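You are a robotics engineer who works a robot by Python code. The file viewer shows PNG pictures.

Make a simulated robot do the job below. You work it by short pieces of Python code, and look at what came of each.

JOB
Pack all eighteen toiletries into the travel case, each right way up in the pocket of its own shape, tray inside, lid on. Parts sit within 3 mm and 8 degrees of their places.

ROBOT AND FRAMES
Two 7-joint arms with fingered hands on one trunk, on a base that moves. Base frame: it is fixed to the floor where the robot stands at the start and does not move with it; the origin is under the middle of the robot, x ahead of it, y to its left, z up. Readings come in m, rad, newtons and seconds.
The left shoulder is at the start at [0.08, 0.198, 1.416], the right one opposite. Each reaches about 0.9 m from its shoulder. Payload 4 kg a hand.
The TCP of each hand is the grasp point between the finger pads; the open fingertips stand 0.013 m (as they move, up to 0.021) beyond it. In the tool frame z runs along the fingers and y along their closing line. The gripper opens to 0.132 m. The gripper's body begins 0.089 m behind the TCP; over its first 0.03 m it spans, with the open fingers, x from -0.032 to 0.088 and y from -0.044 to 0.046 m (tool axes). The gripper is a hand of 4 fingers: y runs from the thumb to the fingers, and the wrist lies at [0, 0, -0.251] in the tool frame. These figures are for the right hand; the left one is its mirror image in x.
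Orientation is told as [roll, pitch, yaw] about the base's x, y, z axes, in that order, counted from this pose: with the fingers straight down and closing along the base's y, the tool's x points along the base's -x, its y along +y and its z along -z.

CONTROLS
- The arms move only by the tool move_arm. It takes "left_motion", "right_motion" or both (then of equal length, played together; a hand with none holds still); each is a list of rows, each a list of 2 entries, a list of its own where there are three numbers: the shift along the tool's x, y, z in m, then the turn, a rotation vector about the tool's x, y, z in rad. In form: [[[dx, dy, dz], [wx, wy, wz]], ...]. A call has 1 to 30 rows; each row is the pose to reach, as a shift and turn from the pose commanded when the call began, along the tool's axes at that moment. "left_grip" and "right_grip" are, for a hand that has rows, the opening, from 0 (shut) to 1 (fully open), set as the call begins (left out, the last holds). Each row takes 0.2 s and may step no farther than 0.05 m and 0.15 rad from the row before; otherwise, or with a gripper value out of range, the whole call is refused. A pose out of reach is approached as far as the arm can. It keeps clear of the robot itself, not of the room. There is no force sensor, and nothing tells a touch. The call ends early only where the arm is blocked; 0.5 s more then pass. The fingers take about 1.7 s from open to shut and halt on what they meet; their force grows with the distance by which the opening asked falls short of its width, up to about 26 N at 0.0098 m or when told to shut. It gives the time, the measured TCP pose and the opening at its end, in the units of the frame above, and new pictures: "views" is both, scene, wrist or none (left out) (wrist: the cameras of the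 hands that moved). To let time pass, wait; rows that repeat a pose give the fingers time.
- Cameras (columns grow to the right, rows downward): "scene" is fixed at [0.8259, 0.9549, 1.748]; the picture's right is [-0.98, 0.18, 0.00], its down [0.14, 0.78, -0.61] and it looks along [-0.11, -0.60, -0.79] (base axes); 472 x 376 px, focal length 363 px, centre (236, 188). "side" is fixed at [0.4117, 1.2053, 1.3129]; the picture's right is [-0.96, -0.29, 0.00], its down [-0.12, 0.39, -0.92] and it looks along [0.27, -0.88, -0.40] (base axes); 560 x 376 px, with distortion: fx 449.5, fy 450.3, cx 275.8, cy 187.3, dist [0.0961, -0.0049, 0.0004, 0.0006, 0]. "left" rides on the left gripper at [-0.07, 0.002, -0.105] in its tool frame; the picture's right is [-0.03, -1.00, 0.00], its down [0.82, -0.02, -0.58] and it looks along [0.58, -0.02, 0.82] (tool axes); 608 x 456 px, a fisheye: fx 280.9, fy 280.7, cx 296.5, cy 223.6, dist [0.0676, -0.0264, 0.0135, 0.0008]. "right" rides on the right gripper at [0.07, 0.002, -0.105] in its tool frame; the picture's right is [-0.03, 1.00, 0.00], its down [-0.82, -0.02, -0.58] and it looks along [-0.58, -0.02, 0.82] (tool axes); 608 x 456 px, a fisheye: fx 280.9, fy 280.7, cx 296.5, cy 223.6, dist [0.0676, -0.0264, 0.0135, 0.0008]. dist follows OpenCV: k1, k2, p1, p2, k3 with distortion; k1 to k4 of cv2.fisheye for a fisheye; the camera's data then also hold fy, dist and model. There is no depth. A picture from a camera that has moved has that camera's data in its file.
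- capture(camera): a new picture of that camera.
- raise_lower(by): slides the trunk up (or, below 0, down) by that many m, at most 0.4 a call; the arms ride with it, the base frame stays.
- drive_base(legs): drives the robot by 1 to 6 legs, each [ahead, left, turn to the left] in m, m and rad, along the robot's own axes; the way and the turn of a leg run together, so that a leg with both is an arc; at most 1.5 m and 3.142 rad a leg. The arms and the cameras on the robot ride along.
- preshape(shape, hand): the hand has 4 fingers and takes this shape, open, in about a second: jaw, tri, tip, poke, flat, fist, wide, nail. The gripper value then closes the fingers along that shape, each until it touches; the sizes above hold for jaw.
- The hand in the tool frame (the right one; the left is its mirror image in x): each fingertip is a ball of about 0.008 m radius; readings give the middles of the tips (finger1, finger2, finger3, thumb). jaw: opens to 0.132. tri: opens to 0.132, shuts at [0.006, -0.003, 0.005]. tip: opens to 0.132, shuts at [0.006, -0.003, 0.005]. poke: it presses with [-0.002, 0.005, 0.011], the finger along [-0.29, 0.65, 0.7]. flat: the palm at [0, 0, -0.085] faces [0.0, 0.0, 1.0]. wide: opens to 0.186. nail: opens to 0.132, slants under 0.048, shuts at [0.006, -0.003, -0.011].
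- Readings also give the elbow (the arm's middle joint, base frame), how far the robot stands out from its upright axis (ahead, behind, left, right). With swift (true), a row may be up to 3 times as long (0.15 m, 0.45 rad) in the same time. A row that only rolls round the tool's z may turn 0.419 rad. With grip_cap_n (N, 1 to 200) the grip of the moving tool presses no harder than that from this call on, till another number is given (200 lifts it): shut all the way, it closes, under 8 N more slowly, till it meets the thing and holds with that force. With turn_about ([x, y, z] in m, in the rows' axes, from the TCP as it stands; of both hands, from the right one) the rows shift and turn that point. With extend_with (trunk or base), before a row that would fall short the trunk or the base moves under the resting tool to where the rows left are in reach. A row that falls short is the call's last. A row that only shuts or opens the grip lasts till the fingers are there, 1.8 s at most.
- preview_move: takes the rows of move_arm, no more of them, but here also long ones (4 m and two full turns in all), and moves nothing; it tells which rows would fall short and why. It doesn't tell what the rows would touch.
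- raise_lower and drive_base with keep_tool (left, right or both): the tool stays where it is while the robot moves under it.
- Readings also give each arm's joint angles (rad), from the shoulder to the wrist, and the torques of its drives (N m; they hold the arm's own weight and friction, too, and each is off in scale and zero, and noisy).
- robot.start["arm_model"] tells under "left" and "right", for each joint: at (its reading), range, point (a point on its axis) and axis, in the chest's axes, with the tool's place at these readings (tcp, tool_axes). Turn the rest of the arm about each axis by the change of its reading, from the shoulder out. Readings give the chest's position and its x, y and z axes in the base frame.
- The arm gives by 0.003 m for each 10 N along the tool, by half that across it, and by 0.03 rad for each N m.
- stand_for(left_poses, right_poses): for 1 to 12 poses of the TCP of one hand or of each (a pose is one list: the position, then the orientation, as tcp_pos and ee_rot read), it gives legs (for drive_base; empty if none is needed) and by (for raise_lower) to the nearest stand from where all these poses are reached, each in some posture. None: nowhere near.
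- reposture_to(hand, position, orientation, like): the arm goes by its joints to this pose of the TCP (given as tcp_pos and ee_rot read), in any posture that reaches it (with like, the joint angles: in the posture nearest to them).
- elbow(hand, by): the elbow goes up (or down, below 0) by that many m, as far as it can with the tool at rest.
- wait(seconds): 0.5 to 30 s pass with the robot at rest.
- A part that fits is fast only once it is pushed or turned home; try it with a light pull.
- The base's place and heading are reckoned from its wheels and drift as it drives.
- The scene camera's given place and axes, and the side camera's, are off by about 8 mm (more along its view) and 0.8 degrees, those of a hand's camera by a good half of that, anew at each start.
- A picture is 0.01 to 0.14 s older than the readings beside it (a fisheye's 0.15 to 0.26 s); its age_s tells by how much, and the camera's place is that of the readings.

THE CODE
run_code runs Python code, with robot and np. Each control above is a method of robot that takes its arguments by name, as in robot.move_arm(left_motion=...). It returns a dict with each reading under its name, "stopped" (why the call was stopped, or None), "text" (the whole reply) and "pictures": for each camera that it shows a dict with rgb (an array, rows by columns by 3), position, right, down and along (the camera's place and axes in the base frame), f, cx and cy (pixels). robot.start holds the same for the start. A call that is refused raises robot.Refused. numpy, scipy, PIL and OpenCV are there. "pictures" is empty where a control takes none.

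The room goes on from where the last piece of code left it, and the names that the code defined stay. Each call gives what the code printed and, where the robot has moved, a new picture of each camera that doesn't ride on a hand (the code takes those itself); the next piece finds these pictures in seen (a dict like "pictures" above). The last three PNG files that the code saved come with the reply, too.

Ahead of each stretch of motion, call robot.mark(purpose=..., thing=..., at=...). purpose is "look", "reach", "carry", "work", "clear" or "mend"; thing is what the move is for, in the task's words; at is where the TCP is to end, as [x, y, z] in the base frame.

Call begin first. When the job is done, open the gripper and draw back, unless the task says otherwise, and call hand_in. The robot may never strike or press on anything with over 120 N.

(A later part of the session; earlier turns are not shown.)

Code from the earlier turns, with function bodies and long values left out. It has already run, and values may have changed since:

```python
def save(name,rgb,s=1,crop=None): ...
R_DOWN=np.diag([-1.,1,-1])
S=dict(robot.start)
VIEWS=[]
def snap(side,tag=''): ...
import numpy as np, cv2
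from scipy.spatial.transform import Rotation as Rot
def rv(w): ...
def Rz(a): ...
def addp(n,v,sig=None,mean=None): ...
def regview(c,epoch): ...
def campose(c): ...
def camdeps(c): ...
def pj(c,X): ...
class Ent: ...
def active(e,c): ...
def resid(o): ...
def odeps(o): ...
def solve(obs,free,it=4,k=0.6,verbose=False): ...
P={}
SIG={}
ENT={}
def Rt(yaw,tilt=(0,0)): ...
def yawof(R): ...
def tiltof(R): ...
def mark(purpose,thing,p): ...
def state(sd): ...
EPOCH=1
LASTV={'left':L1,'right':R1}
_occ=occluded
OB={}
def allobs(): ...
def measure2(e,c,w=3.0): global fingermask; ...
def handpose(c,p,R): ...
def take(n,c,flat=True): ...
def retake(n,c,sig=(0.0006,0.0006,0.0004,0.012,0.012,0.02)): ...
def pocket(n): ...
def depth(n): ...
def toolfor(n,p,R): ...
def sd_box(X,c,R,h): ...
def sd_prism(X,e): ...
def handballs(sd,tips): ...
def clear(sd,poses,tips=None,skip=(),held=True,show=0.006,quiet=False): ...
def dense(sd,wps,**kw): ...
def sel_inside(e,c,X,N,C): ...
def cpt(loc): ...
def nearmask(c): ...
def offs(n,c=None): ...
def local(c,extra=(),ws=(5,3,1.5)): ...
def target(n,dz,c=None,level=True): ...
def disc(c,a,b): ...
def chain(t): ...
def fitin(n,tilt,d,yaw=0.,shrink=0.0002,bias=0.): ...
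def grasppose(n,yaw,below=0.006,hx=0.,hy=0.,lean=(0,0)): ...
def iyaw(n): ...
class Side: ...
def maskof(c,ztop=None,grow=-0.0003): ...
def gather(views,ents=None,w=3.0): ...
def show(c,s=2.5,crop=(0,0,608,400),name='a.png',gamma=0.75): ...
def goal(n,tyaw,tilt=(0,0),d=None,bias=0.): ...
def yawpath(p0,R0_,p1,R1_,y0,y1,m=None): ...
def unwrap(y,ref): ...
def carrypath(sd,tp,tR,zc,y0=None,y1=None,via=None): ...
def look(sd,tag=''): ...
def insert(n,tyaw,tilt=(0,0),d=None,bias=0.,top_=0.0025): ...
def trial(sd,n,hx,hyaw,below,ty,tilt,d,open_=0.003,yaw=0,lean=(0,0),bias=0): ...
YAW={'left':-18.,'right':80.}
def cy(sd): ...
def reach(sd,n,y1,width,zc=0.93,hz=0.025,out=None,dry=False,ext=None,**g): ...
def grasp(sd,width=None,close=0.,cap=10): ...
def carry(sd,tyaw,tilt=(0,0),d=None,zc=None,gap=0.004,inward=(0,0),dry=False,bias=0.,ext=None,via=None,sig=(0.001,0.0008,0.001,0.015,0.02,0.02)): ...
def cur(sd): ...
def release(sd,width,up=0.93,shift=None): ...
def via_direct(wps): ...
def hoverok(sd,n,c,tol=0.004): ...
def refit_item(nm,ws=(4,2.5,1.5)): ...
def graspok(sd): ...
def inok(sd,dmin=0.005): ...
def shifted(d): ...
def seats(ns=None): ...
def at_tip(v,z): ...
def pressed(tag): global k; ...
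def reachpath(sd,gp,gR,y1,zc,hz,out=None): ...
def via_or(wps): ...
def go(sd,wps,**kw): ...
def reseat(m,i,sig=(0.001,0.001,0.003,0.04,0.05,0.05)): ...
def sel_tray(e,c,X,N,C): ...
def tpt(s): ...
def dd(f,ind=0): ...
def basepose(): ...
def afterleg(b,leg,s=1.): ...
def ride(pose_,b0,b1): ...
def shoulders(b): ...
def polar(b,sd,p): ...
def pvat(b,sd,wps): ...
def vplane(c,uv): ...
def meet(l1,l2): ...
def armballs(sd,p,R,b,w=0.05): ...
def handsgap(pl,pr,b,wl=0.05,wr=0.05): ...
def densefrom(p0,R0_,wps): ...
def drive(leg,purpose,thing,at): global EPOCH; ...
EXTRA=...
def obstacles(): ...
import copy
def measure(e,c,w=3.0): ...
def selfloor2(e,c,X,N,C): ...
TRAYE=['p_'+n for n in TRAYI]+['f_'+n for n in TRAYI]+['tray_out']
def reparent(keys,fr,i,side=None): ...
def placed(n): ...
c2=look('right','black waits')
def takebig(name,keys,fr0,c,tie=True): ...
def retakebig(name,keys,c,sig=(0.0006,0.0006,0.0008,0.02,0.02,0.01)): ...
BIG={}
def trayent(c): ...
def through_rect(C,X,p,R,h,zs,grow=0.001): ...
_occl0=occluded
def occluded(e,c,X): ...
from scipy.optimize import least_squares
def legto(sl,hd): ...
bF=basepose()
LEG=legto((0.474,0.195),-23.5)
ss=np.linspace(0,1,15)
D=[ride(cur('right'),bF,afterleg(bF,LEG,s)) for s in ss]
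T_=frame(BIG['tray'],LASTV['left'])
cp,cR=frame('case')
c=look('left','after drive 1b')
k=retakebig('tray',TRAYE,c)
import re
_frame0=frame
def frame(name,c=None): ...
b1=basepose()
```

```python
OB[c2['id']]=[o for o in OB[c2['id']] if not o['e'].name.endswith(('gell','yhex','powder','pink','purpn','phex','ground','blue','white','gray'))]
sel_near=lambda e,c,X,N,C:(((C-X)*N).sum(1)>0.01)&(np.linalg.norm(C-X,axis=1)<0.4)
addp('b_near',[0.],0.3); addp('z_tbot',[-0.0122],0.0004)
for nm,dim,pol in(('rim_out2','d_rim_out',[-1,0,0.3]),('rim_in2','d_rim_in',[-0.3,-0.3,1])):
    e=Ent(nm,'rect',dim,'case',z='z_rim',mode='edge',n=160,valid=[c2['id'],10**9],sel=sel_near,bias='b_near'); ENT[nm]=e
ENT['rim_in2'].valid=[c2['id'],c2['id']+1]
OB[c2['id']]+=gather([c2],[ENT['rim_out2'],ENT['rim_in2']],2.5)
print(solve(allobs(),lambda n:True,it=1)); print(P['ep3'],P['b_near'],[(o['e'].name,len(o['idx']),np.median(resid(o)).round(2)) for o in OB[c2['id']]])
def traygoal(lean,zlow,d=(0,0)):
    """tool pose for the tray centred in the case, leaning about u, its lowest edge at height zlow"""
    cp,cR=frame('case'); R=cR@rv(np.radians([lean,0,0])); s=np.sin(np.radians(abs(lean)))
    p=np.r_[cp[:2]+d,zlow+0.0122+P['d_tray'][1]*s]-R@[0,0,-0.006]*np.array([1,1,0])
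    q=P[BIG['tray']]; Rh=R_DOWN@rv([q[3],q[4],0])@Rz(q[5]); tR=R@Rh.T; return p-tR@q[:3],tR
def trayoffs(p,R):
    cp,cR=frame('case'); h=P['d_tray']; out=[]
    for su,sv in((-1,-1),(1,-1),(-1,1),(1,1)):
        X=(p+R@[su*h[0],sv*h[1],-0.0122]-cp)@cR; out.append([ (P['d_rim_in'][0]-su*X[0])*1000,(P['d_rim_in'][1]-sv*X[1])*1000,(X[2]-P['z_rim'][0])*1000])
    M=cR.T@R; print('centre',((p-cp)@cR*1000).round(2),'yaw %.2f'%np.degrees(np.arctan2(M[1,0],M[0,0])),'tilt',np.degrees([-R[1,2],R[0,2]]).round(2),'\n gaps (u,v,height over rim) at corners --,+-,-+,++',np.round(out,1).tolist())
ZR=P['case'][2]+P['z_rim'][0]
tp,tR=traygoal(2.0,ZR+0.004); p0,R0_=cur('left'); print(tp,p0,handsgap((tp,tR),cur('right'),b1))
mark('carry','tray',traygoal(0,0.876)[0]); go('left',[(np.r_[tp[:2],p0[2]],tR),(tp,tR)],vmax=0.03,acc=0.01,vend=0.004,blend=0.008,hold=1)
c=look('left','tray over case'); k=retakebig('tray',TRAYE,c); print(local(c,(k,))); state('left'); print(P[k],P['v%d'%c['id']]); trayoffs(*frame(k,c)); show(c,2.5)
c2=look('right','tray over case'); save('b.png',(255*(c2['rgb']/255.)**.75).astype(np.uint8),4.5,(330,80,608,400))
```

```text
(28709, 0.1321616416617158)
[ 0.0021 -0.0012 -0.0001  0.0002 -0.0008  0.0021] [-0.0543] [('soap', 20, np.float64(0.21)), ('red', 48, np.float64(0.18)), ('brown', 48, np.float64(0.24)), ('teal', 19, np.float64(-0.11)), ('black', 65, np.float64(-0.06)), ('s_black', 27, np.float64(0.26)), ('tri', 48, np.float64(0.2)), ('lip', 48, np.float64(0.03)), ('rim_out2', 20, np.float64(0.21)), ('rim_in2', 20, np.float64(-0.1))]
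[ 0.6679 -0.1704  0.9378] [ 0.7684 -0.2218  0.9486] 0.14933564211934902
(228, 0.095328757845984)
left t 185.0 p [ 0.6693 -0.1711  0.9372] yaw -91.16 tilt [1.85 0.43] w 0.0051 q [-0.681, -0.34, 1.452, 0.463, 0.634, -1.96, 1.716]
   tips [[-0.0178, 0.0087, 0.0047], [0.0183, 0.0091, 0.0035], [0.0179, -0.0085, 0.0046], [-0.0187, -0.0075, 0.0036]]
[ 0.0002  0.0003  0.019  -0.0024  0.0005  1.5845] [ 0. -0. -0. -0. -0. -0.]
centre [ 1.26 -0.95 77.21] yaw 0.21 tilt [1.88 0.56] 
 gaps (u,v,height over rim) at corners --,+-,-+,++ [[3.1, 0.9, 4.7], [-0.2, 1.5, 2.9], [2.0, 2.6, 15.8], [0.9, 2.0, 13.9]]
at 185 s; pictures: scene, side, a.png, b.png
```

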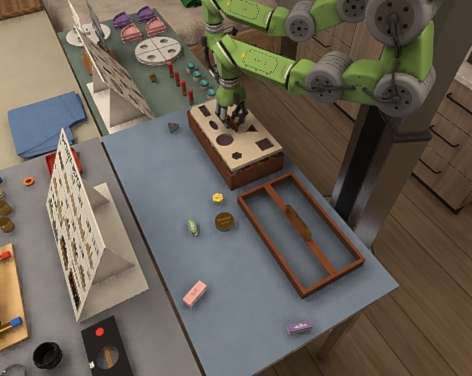

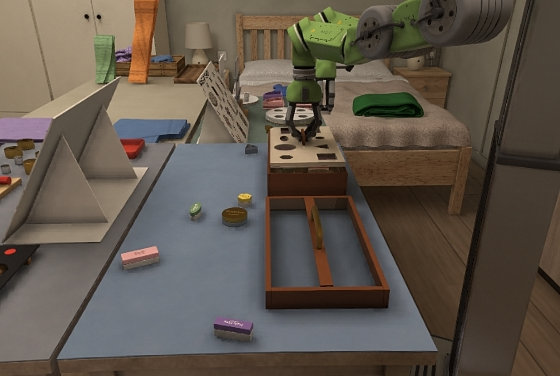

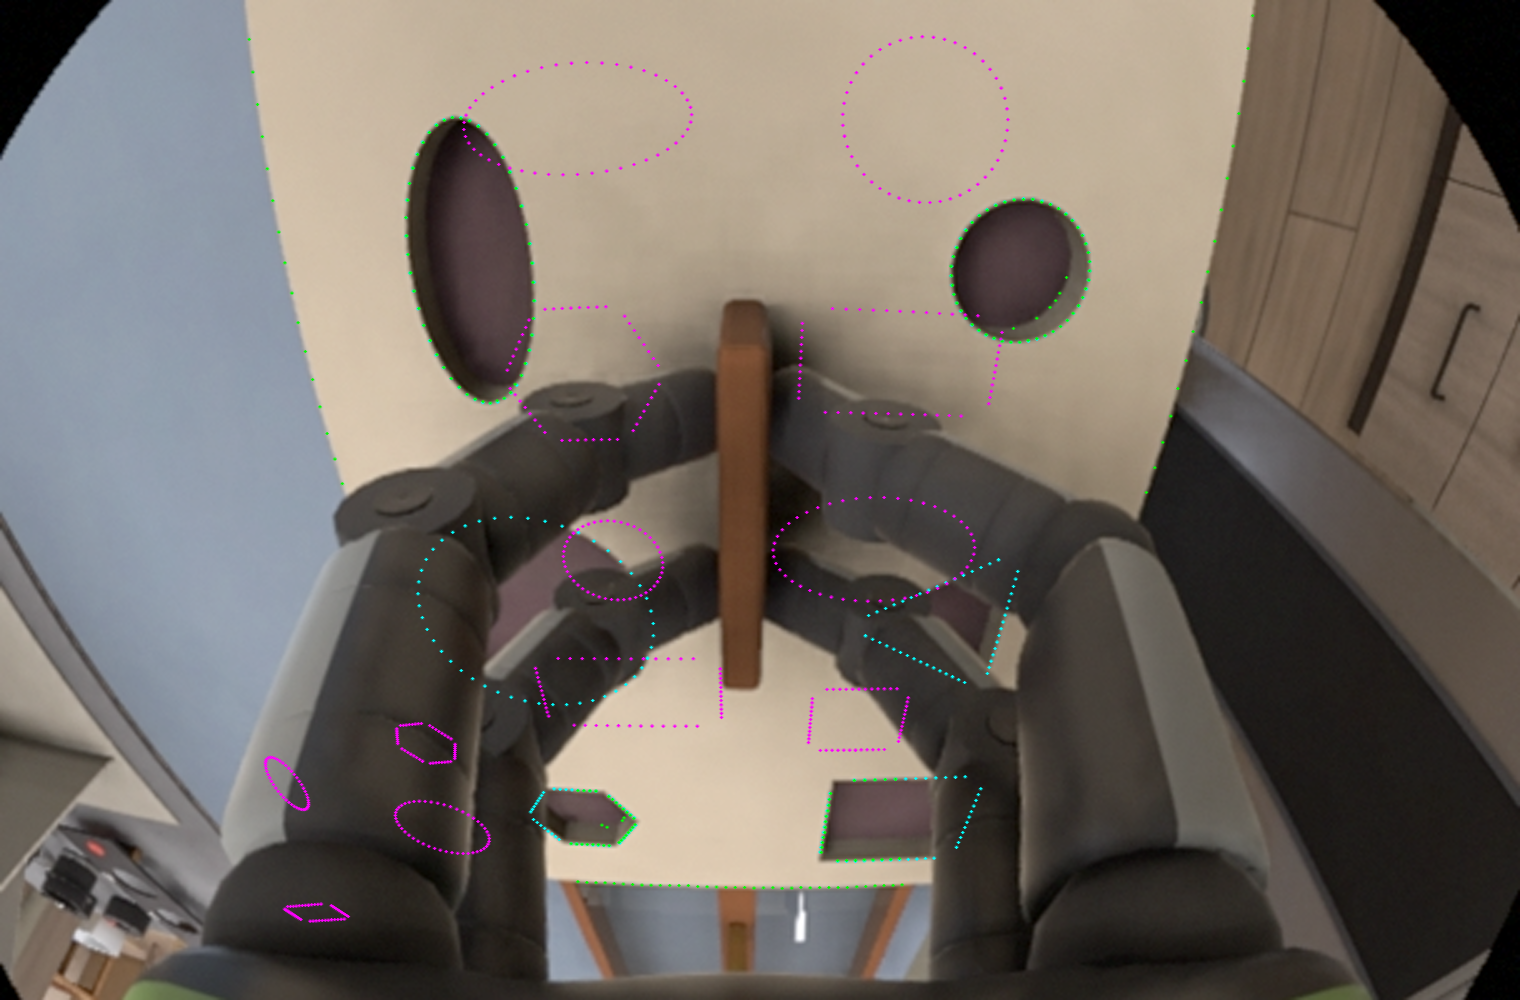

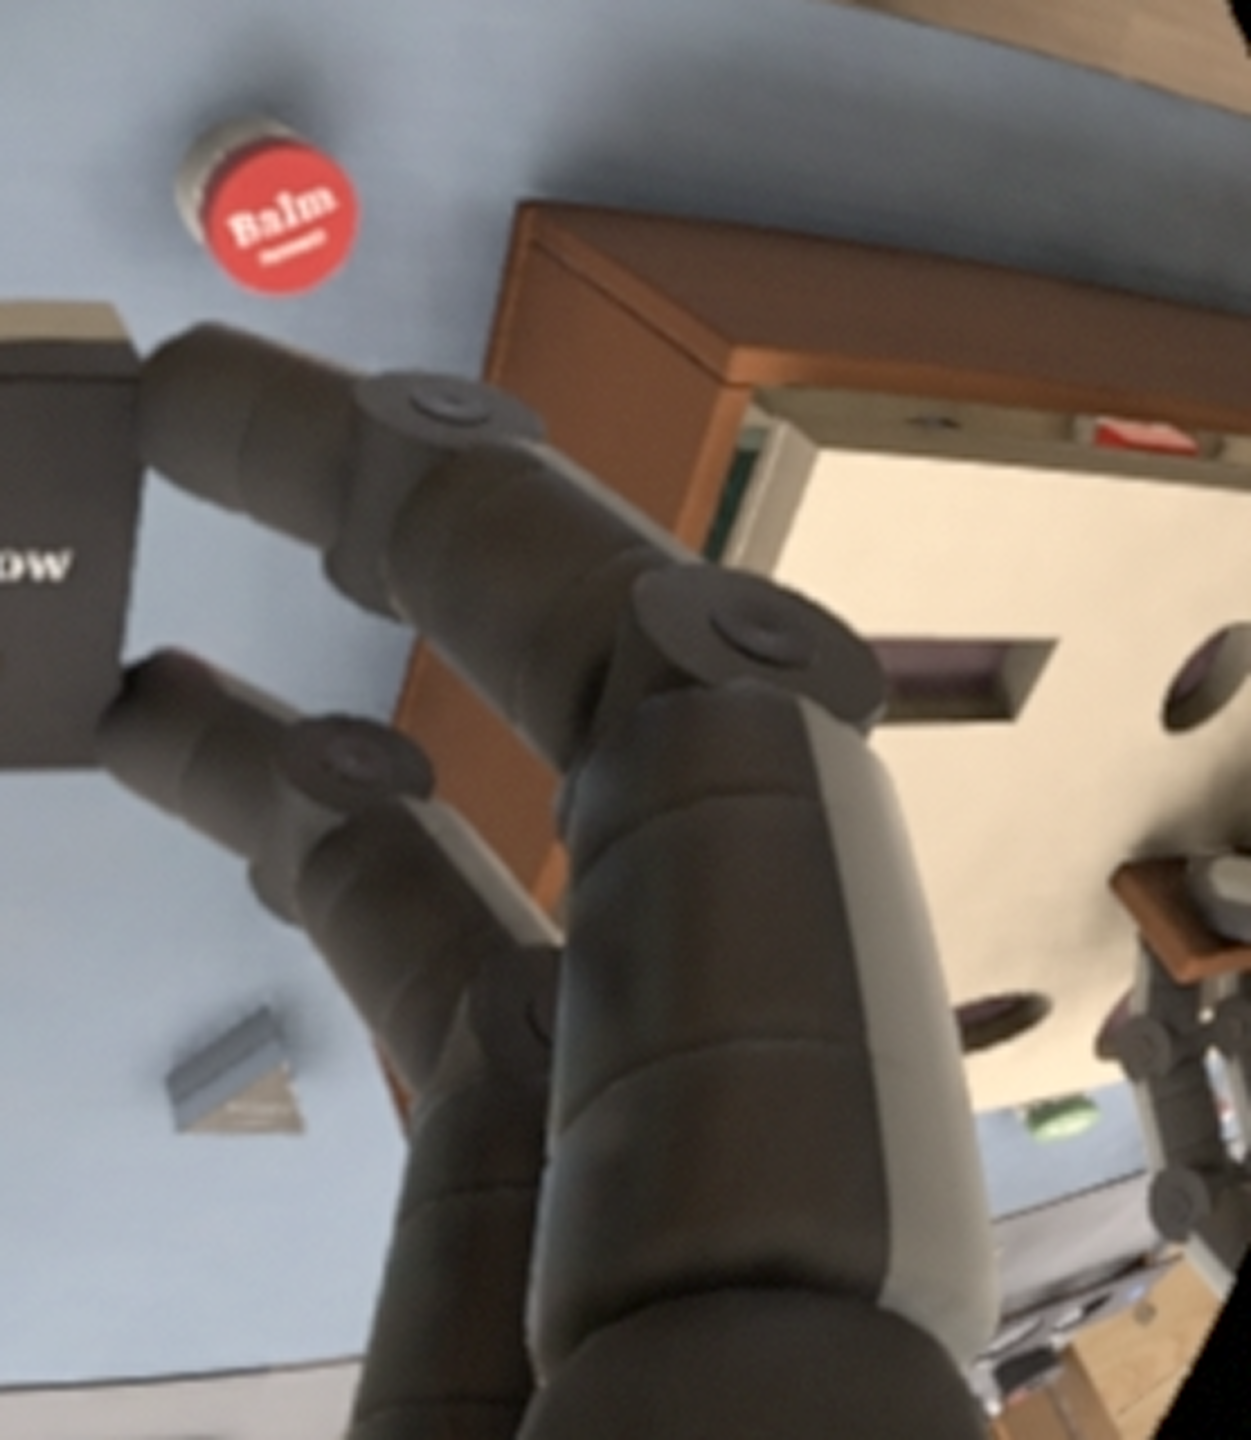

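```python
def trayent(c):
    for k,e in ENT.items():
        if e.name=='tray_out' and active(e,c): return e
def p6(p,R):
    yaw=np.arctan2(R[1,0]-R[0,1],R[0,0]+R[1,1]); w=Rot.from_matrix(R@Rz(-yaw)).as_rotvec(); return np.r_[p,yaw,w[0],w[1]]
def seebig(name,keys,cl,views):
    k=BIG[name]; x='x_%s%d'%(name,cl['id']); addp(x,p6(*frame(k,cl))); ids=[v['id'] for v in views]
    EXTRA.append(dict(fn=lambda:(P[x]-p6(*frame(k,cl)))/np.array([5e-5]*3+[3e-4]*3),deps=[x,k]+camdeps(cl),sig=1.0,k=1e3))
    for q in keys:
        h=copy.copy(ENT[q]); h.fr=x; h.valid=[min(ids),max(ids)+1]; h.side=None
        if q=='tray_out': h.sel=lambda e,c,X,N,C:~(lambda Q:(Q[:,0]>0.068)&(Q[:,1]<-0.146))((X-frame(e.fr)[0])@frame(e.fr)[1])
        ENT['old_x%d_%s'%(cl['id'],q)]=h
    return x
def fixedview(sd,tag):
    v=snap(sd,tag); regview(v,EPOCH); return v
x=seebig('tray',TRAYE[:8]+['tray_out'],c,[c2])
e=Ent('tray_bot','rect','d_tray',x,z='z_tbot',mode='edge',n=200,valid=[c2['id'],c2['id']+1],sel=sel_near,bias='b_near'); e.big=True; ENT['old_tb%d'%c2['id']]=e
names={x,k,'v%d'%c['id'],'v%d'%c2['id'],'ep3',ENT['black'].fr}
def fitnames(views,names,ws=(4,2.5,1.5)):
    for w in ws:
        for v in views: OB[v['id']]=gather([v],w=w)
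        r=solve([o for o in allobs() if names&set(odeps(o))],lambda q:q in names,it=3)
    return r
print(fitnames([c2],names)); trayoffs(*frame(x)); print(SIG[x],P['v%d'%c['id']],P['v%d'%c2['id']])
print([(o['e'].name,len(o['idx']),np.median(resid(o)).round(2)) for o in OB[c2['id']]])
show(c2,5,(350,100,608,380))
```

```text
(1425, 0.14809575580842)
centre [ 0.07 -0.17 77.21] yaw 0.31 tilt [1.92 0.68] 
 gaps (u,v,height over rim) at corners --,+-,-+,++ [[2.2, 1.5, 4.8], [0.7, 2.5, 2.6], [0.5, 2.0, 16.0], [2.4, 1.0, 13.9]]
[0.0002 0.0003 0.0003 0.0009 0.0013 0.0014] [-0.0011  0.0007  0.      0.0006  0.0015  0.0015] [-0.0002  0.0014 -0.0009  0.0001  0.0005  0.0001]
[('red', 12, np.float64(0.2)), ('powder', 10, np.float64(0.4)), ('gell', 39, np.float64(0.31)), ('pink', 6, np.float64(-0.03)), ('black', 65, np.float64(-0.09)), ('s_black', 27, np.float64(0.4)), ('tri', 46, np.float64(0.08)), ('lip', 47, np.float64(0.06)), ('p_powder', 17, np.float64(0.15)), ('p_gell', 19, np.float64(0.15)), ('p_lip', 32, np.float64(0.11)), ('p_purpn', 30, np.float64(-0.0)), ('tray_out', 33, np.float64(-0.01)), ('tray_bot', 18, np.float64(0.1))]
at 185 s; pictures: a.png
```

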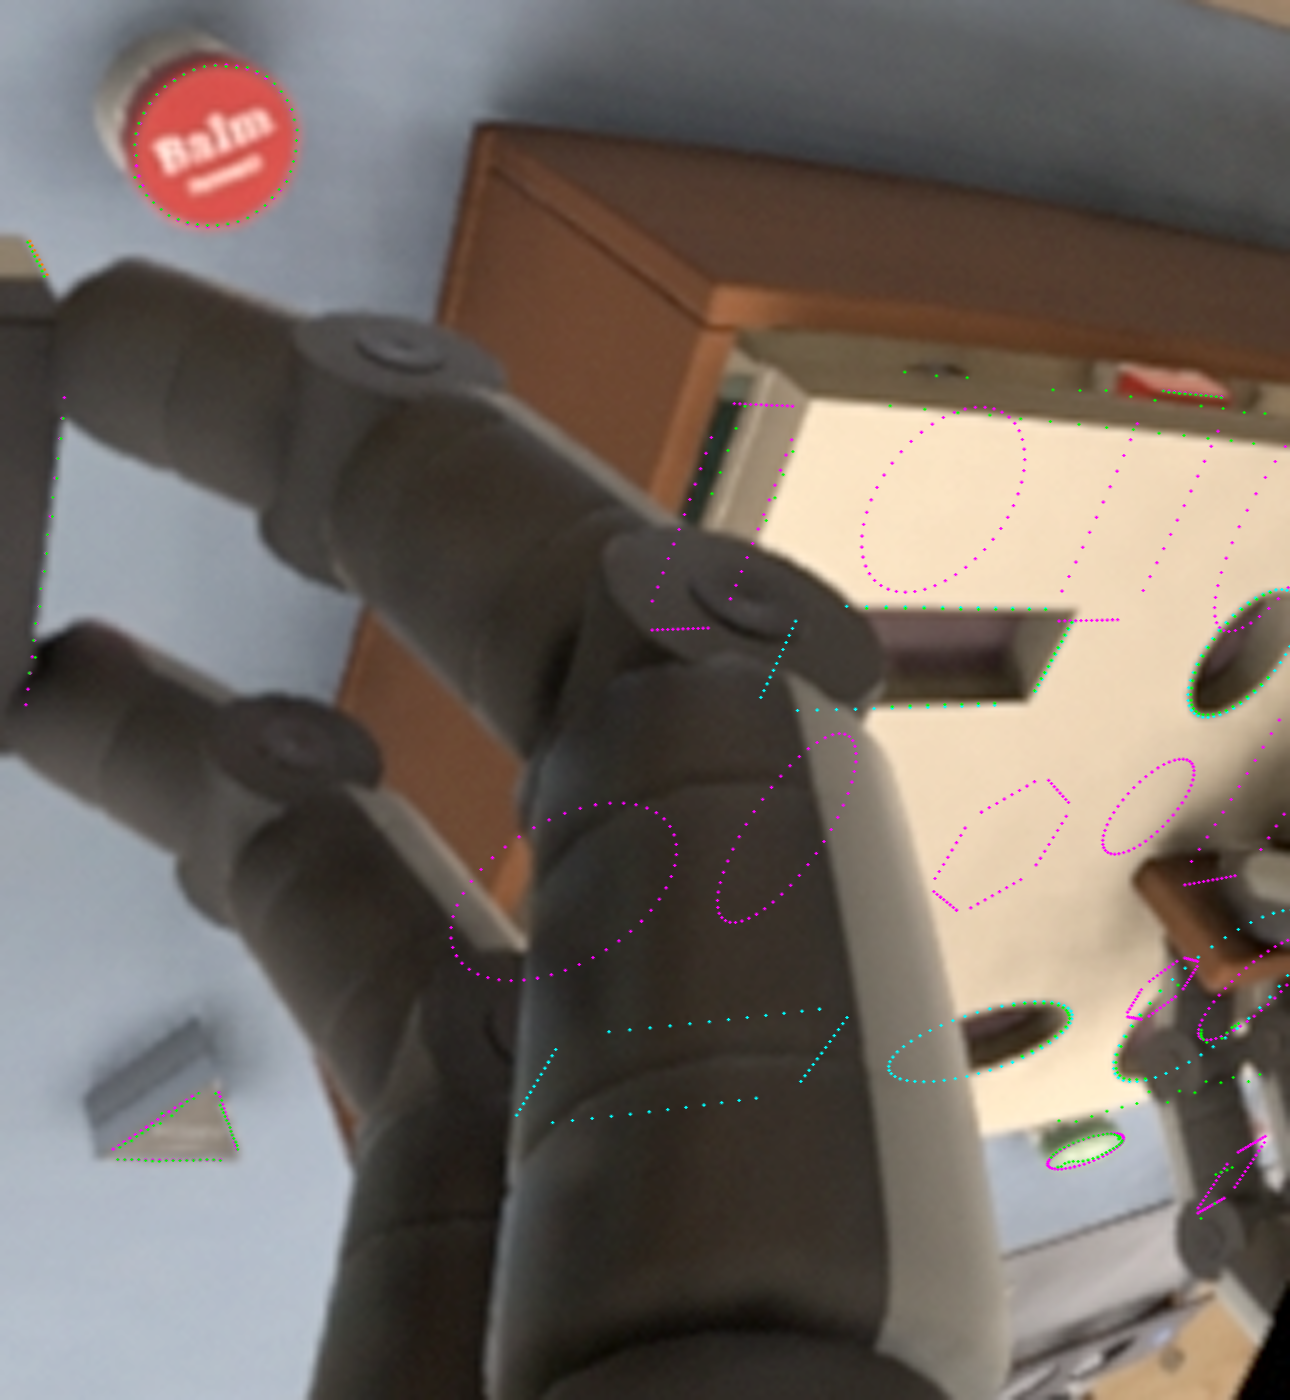

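```python
e=ENT['rim_out2']; print(e.valid,active(e,c2)); X,N=e.pts(c2); C=campose(c2)[0]; s_=e.sel(e,c2,X,N,C); print(s_.sum(),_occl0(e,c2,X)[s_].sum(),occluded(e,c2,X)[s_].sum(), P['z_rim'])
cp,cR=frame('case'); print(((X-cp)@cR)[:3], ((X-cp)@cR)[:,2].max()-P['z_rim'][0])
dd(_occ)
```

```text
[62, 1000000000] True
68 68 68 [0.0557]
[[0.0898 0.1756 0.0557]
 [0.0852 0.1756 0.0557]
 [0.0806 0.1756 0.0557]] -6.938893903907228e-18
occluded ('e', 'c', 'X') campose c ()1 un =>C, _; np .zeros len X ()1 bool ()2 =>out; 'case' P contains_op jfalse:to L3 e .mode 'line' :bool(!=) jfalse:to L3 frame 'case' ()1 un =>p, R; C, p - R @ =>Cl, X; p - R @ =>Xl; P 'z_rim' [] 0 [] =>zt; P 'd_rim_in' [] un =>a, b; P 'd_rim_out' [] un =>A, B; zt, Cl 2 [] - Xl None None s2 2 t2 [] Cl 2 [] - / =>t, Cl; None 2 binary_slice t None None s2 None t2 [] Xl None None s2 None 2 s2 t2 [] Cl None 2 binary_slice - * + =>Q; Xl None None s2 2 t2 [] zt :< =>low; abs Xl None None s2 0 t2 [] ()1 a :< abs Xl None None s2 1 t2 [] ()1 b :< & =>inn; out low inn & abs Q None None s2 0 t2 [] ()1 a 0.003 - :< abs Q None None s2 1 t2 [] ()1 b 0.003 - :< & unary_invert & |= =>out; np .linspace 0 1 8 ()3 for_iter:to L2 =>s; Q 1 s - * Xl None None s2 None 2 s2 t2 [] s * + =>Qs; out low inn unary_invert & abs Qs None None s2 0 t2 [] ()1 A 0.002 + :< & abs Qs None None s2 1 t2 [] ()1 B 0.002 + :< & |= =>out; jump_backward:to L1 ENT .values|self ()0 for_iter:to L8 =>o; o e is_op jtrue:to L5 jump_backward:to L4 o .mode 'top' :bool(==) jtrue:to L6 jump_backward:to L4 active o c ()2 jtrue:to L7 jump_backward:to L4 out inside_prism o c, C X ()4 |= =>out; jump_backward:to L4 out RET
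at 185 s; pictures: none, as the robot has not moved
```

```python
ENT['rim_out2'].mode='line'; ENT['rim_in2'].mode='line'; ENT['rim_in2'].valid=[62,c2['id']+1]
addp('z_foot',[-0.0188],0.0005); addp('b_foot',[0.],0.3)
ENT['case_foot']=Ent('case_foot','rect','d_rim_out','case',z='z_foot',mode='line',n=160,valid=[62,10**9],sel=sel_near,bias='b_foot')
v62=VIEWS[62]; OB[62]=[o for o in OB[62] if not o['e'].name.startswith('rim')]+gather([v62],[ENT['rim_out2'],ENT['rim_in2'],ENT['case_foot']],2)
names|={'v62','z_foot','b_foot','b_near'}
print(fitnames([c2],names,(2.5,1.5))); trayoffs(*frame(x))
OB[c2['id']]=[o for o in OB[c2['id']] if o['e'].name not in('powder','pink','red','p_powder')]
print(solve([o for o in allobs() if names&set(odeps(o))],lambda q:q in names,it=3)); trayoffs(*frame(x))
print(SIG[x],P['v%d'%c['id']],P['v%d'%c2['id']],P['v62'],P['z_foot'],P['b_foot'],P['b_near'])
print([(o['e'].name,len(o['idx']),np.median(resid(o)).round(2)) for o in OB[c2['id']]])
show(c2,5,(350,100,608,380))
# cross-check in the two fixed cameras
vs=[fixedview('side','tray over case'),fixedview('scene','tray over case')]; ims=[]
for v,s,crop in zip(vs,(8,7),((255,115,360,205),(180,90,295,195))):
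    im=cv2.resize((255*(v['rgb']/255.)**.7).astype(np.uint8),None,fx=s,fy=s,interpolation=cv2.INTER_CUBIC)
    for key,col in(('old_x%d_tray_out'%c['id'],(0,0,255)),('rim_out2',(0,255,0))):
        for q in (pj(v,ENT[key].pts(v)[0][::2])+.5)*s: cv2.circle(im,(int(q[0]),int(q[1])),1,col,-1)
    ims.append(im[crop[1]*s:crop[3]*s,crop[0]*s:crop[2]*s][:720])
save('b.png',np.hstack(ims))
```

```text
(1527, 0.14909783663792878)
centre [ 0.16 -0.15 77.16] yaw 0.29 tilt [1.92 0.68] 
 gaps (u,v,height over rim) at corners --,+-,-+,++ [[2.2, 1.5, 4.7], [0.6, 2.5, 2.6], [0.7, 2.0, 16.0], [2.2, 1.0, 13.8]]
(1481, 0.14461925323173064)
centre [ 0.31 -0.39 77.32] yaw 0.21 tilt [1.93 0.68] 
 gaps (u,v,height over rim) at corners --,+-,-+,++ [[2.2, 1.4, 4.9], [0.7, 2.1, 2.7], [1.0, 2.1, 16.2], [1.8, 1.4, 14.0]]
[0.0002 0.0003 0.0003 0.0011 0.0014 0.0015] [-0.0008  0.0005  0.0003  0.0005  0.0015  0.0003] [ 0.      0.0014 -0.0007  0.0002  0.0006 -0.0001] [-0.0001  0.0004  0.     -0.0013 -0.0004  0.0001] [-0.0185] [0.1078] [-0.07]
[('gell', 40, np.float64(0.31)), ('black', 65, np.float64(-0.09)), ('s_black', 27, np.float64(0.42)), ('tri', 46, np.float64(0.11)), ('lip', 47, np.float64(0.05)), ('rim_out2', 19, np.float64(-0.06)), ('rim_in2', 20, np.float64(-0.01)), ('p_gell', 19, np.float64(0.07)), ('p_lip', 32, np.float64(0.13)), ('p_purpn', 30, np.float64(-0.01)), ('tray_out', 33, np.float64(0.0)), ('tray_bot', 18, np.float64(0.11)), ('case_foot', 31, np.float64(0.05))]
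at 185 s; pictures: a.png, b.png
```

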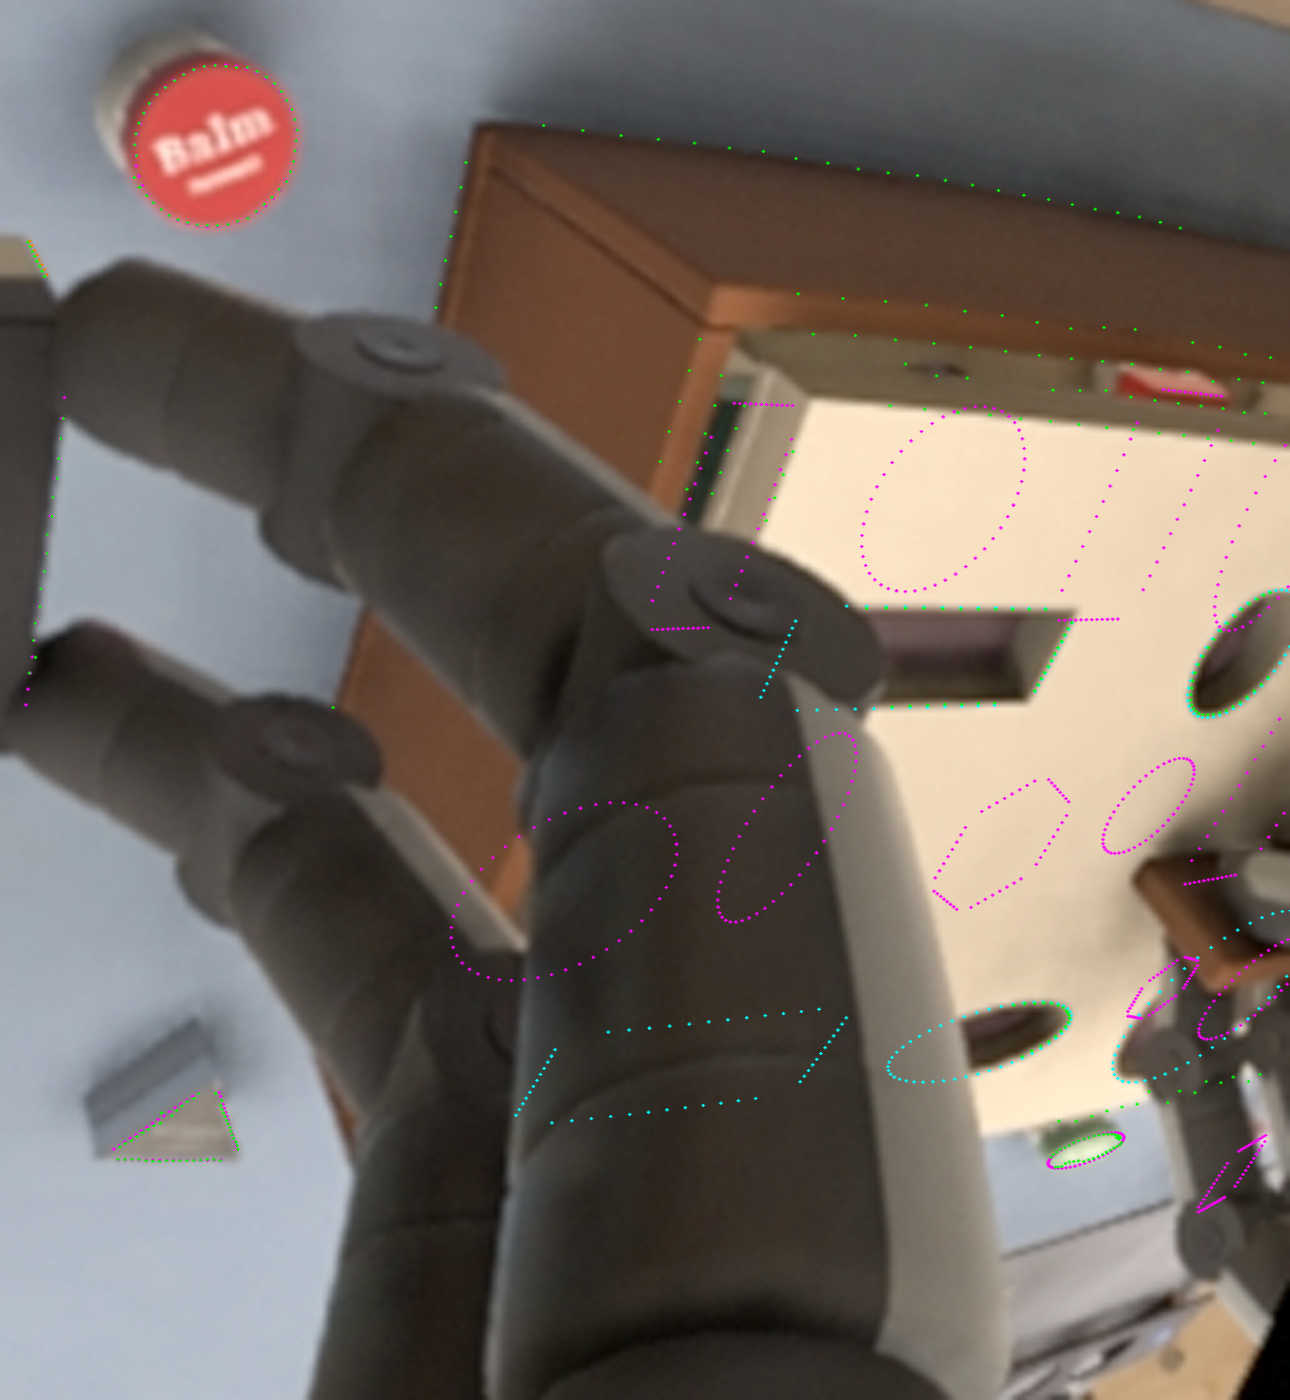

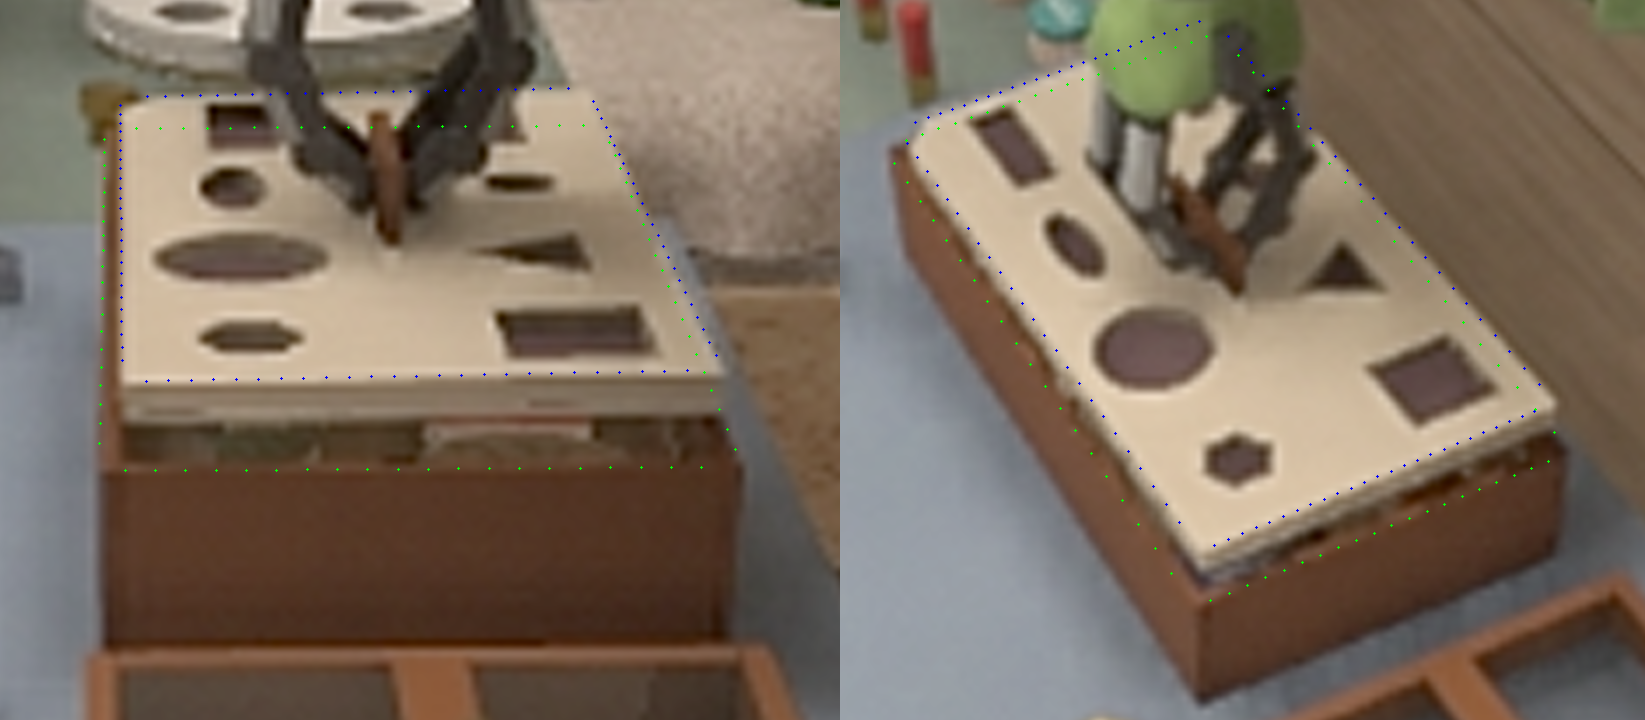

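```python
w1=traygoal(2.0,ZR+0.002); w2=traygoal(1.6,ZR-0.0145)
go('left',[w1,w2],blend=0.001,vmax=0.004,wmax=0.01,acc=0.002,hold=1)
c=look('left','tray entering'); k=retakebig('tray',TRAYE,c); print(local(c,(k,))); state('left'); print(P[k],P['v%d'%c['id']]); trayoffs(*frame(k,c))
c2=look('right','tray entering'); x=seebig('tray',TRAYE[:8]+['tray_out'],c,[c2]); names={x,k,'v%d'%c['id'],'v%d'%c2['id'],'ep3',ENT['black'].fr}
print(fitnames([c,c2],names,(2.5,1.5))); trayoffs(*frame(x)); show(c,2.5); show(c2,4,(350,100,608,380),name='b.png'); print(S['left_joint torques'])
```

```text
(270, 0.09349037212843292)
left t 186.7 p [ 0.6688 -0.1717  0.9183] yaw -91.61 tilt [ 1.81 -0.55] w 0.0051 q [-0.689, -0.333, 1.4, 0.471, 0.585, -1.897, 1.686]
   tips [[-0.0178, 0.0087, 0.0047], [0.0183, 0.0091, 0.0035], [0.0175, -0.0088, 0.004], [-0.0187, -0.0075, 0.0036]]
[ 0.0005  0.0002  0.0188 -0.0102  0.0269  1.5869] [-0.001   0.      0.0003 -0.0015  0.0002 -0.0016]
centre [ 0.99 -1.14 58.46] yaw -0.10 tilt [ 3.36 -0.01] 
 gaps (u,v,height over rim) at corners --,+-,-+,++ [[2.1, 1.7, -19.3], [0.8, 1.4, -19.4], [2.7, 2.2, 0.5], [0.1, 2.5, 0.4]]
(2154, 0.14165430044768607)
centre [ 0.84  0.61 58.46] yaw -0.11 tilt [ 3.37 -0.05] 
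 gaps (u,v,height over rim) at corners --,+-,-+,++ [[2.0, 3.4, -19.4], [0.9, 3.1, -19.3], [2.6, 0.4, 0.5], [0.3, 0.8, 0.5]]
[1.03, 11.39, 15.76, 6.15, -0.08, -0.15, 0.09]
at 187 s; pictures: scene, side, a.png, b.png
```

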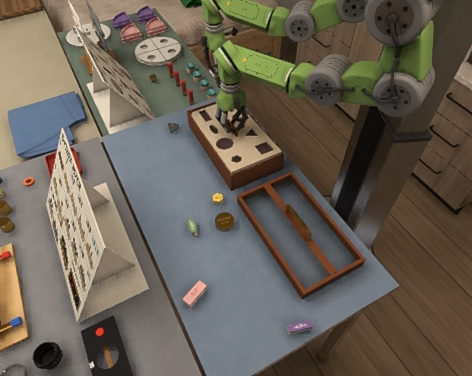

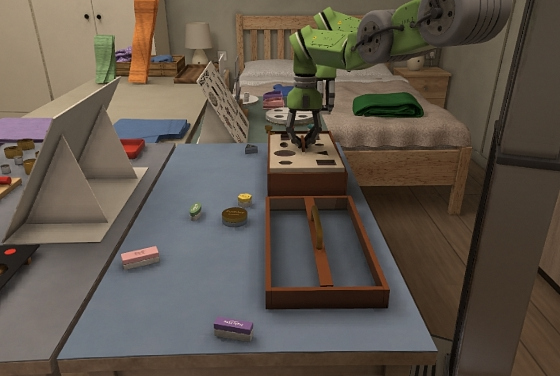

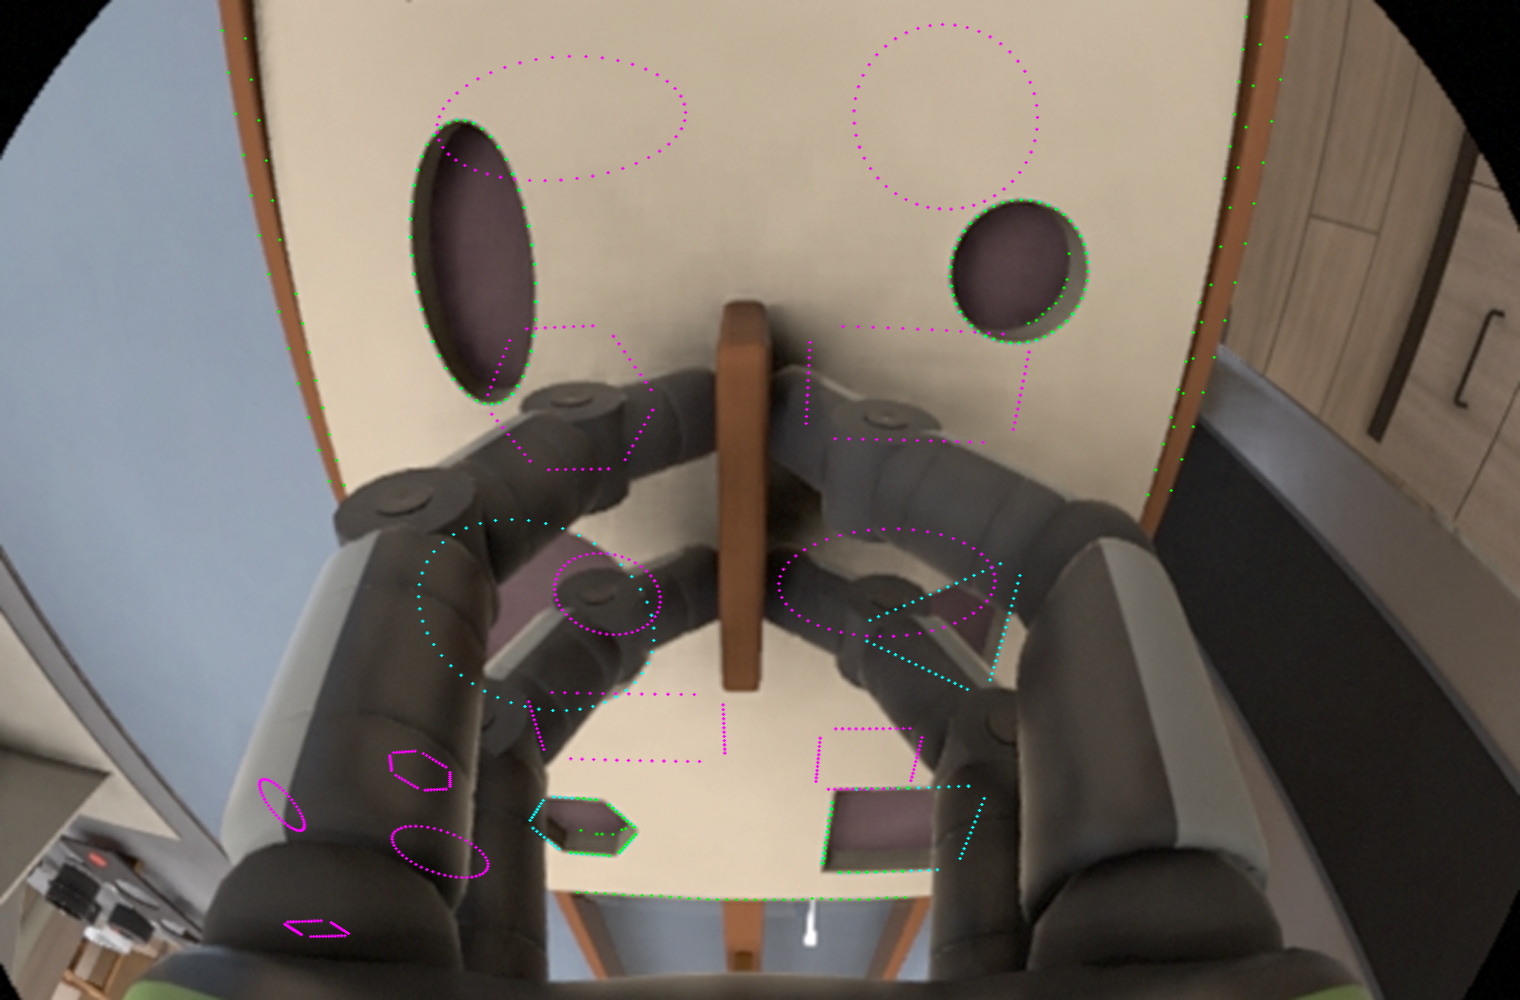

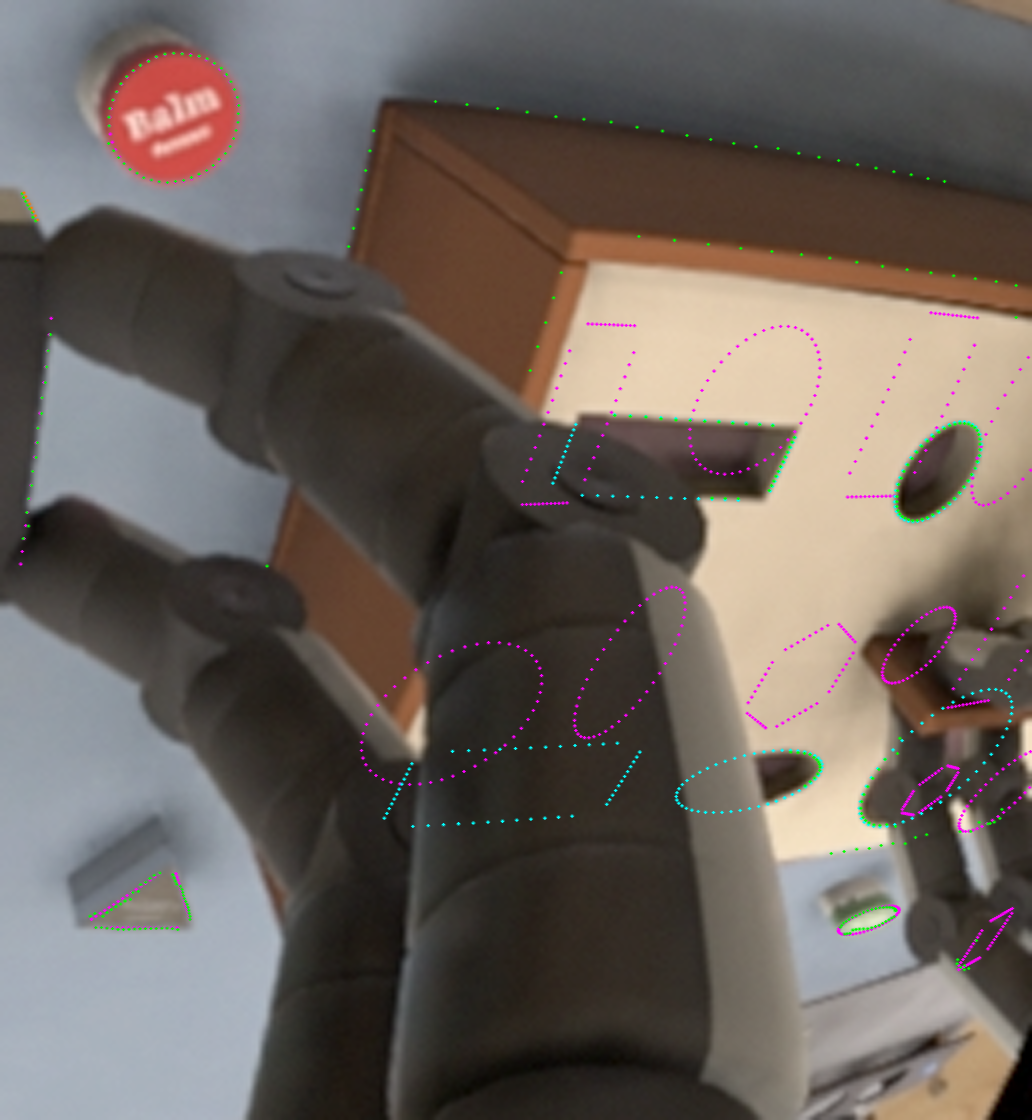

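```python
p0,R0_=cur('left'); cp,cR=frame('case'); tpn,tRn=frame(x); off=((tpn-cp)@cR)[:2]
dv=np.array([0.0,off[1]-0.0014+0.0002])
w1=(p0+cR@[-0.0008,-0.0014,0.0003],R0_); w2=traygoal(2.0,ZR-0.0185,dv); print(w1[0]-p0,w2[0]-p0,tiltof(w2[1]),yawof(w2[1]))
mark('mend','tray',w2[0]); go('left',[w1,w2],blend=0.0005,vmax=0.0015,wmax=0.007,acc=0.001,hold=1)
c=look('left','tray entering 2'); k=retakebig('tray',TRAYE,c); print(local(c,(k,))); state('left'); print(P[k],P['v%d'%c['id']]); trayoffs(*frame(k,c))
c2=look('right','tray entering 2'); x=seebig('tray',TRAYE[:8]+['tray_out'],c,[c2]); names={x,k,'v%d'%c['id'],'v%d'%c2['id'],'ep3',ENT['black'].fr}
print(fitnames([c,c2],names,(2.5,1.5))); trayoffs(*frame(x)); show(c,2.5); show(c2,4,(350,100,608,380),name='b.png'); print(S['left_joint torques'])
```

```text
[-0.0008 -0.0014  0.0003] [-0.0009 -0.0009 -0.0032] [ 0.4383 -0.5723] -91.49902918749174
(319, 0.1472622556405576)
left t 188.2 p [ 0.6674 -0.1708  0.9139] yaw -91.56 tilt [ 0.31 -0.39] w 0.0051 q [-0.682, -0.358, 1.398, 0.494, 0.585, -1.861, 1.662]
   tips [[-0.0178, 0.0087, 0.0047], [0.0183, 0.0091, 0.0035], [0.0176, -0.0091, 0.0054], [-0.0187, -0.0075, 0.0036]]
[ 0.0002  0.0002  0.0189 -0.0062  0.002   1.5856] [ 0.      0.0002 -0.0001  0.0009 -0.0002 -0.0002]
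centre [-0.42 -1.13 53.87] yaw -0.14 tilt [ 0.43 -0.04] 
 gaps (u,v,height over rim) at corners --,+-,-+,++ [[0.6, 0.8, -15.3], [2.3, 0.4, -15.2], [1.4, 2.5, -12.8], [1.4, 2.9, -12.7]]
(2886, 0.14330871561305075)
centre [-0.39 -0.47 53.77] yaw -0.15 tilt [0.36 0.02] 
 gaps (u,v,height over rim) at corners --,+-,-+,++ [[0.6, 1.5, -15.1], [2.3, 1.0, -15.2], [1.5, 1.8, -13.0], [1.4, 2.3, -13.1]]
[0.33, 12.76, 18.53, 7.79, 0.01, 0.1, 0.11]
at 188 s; pictures: scene, side, a.png, b.png
```

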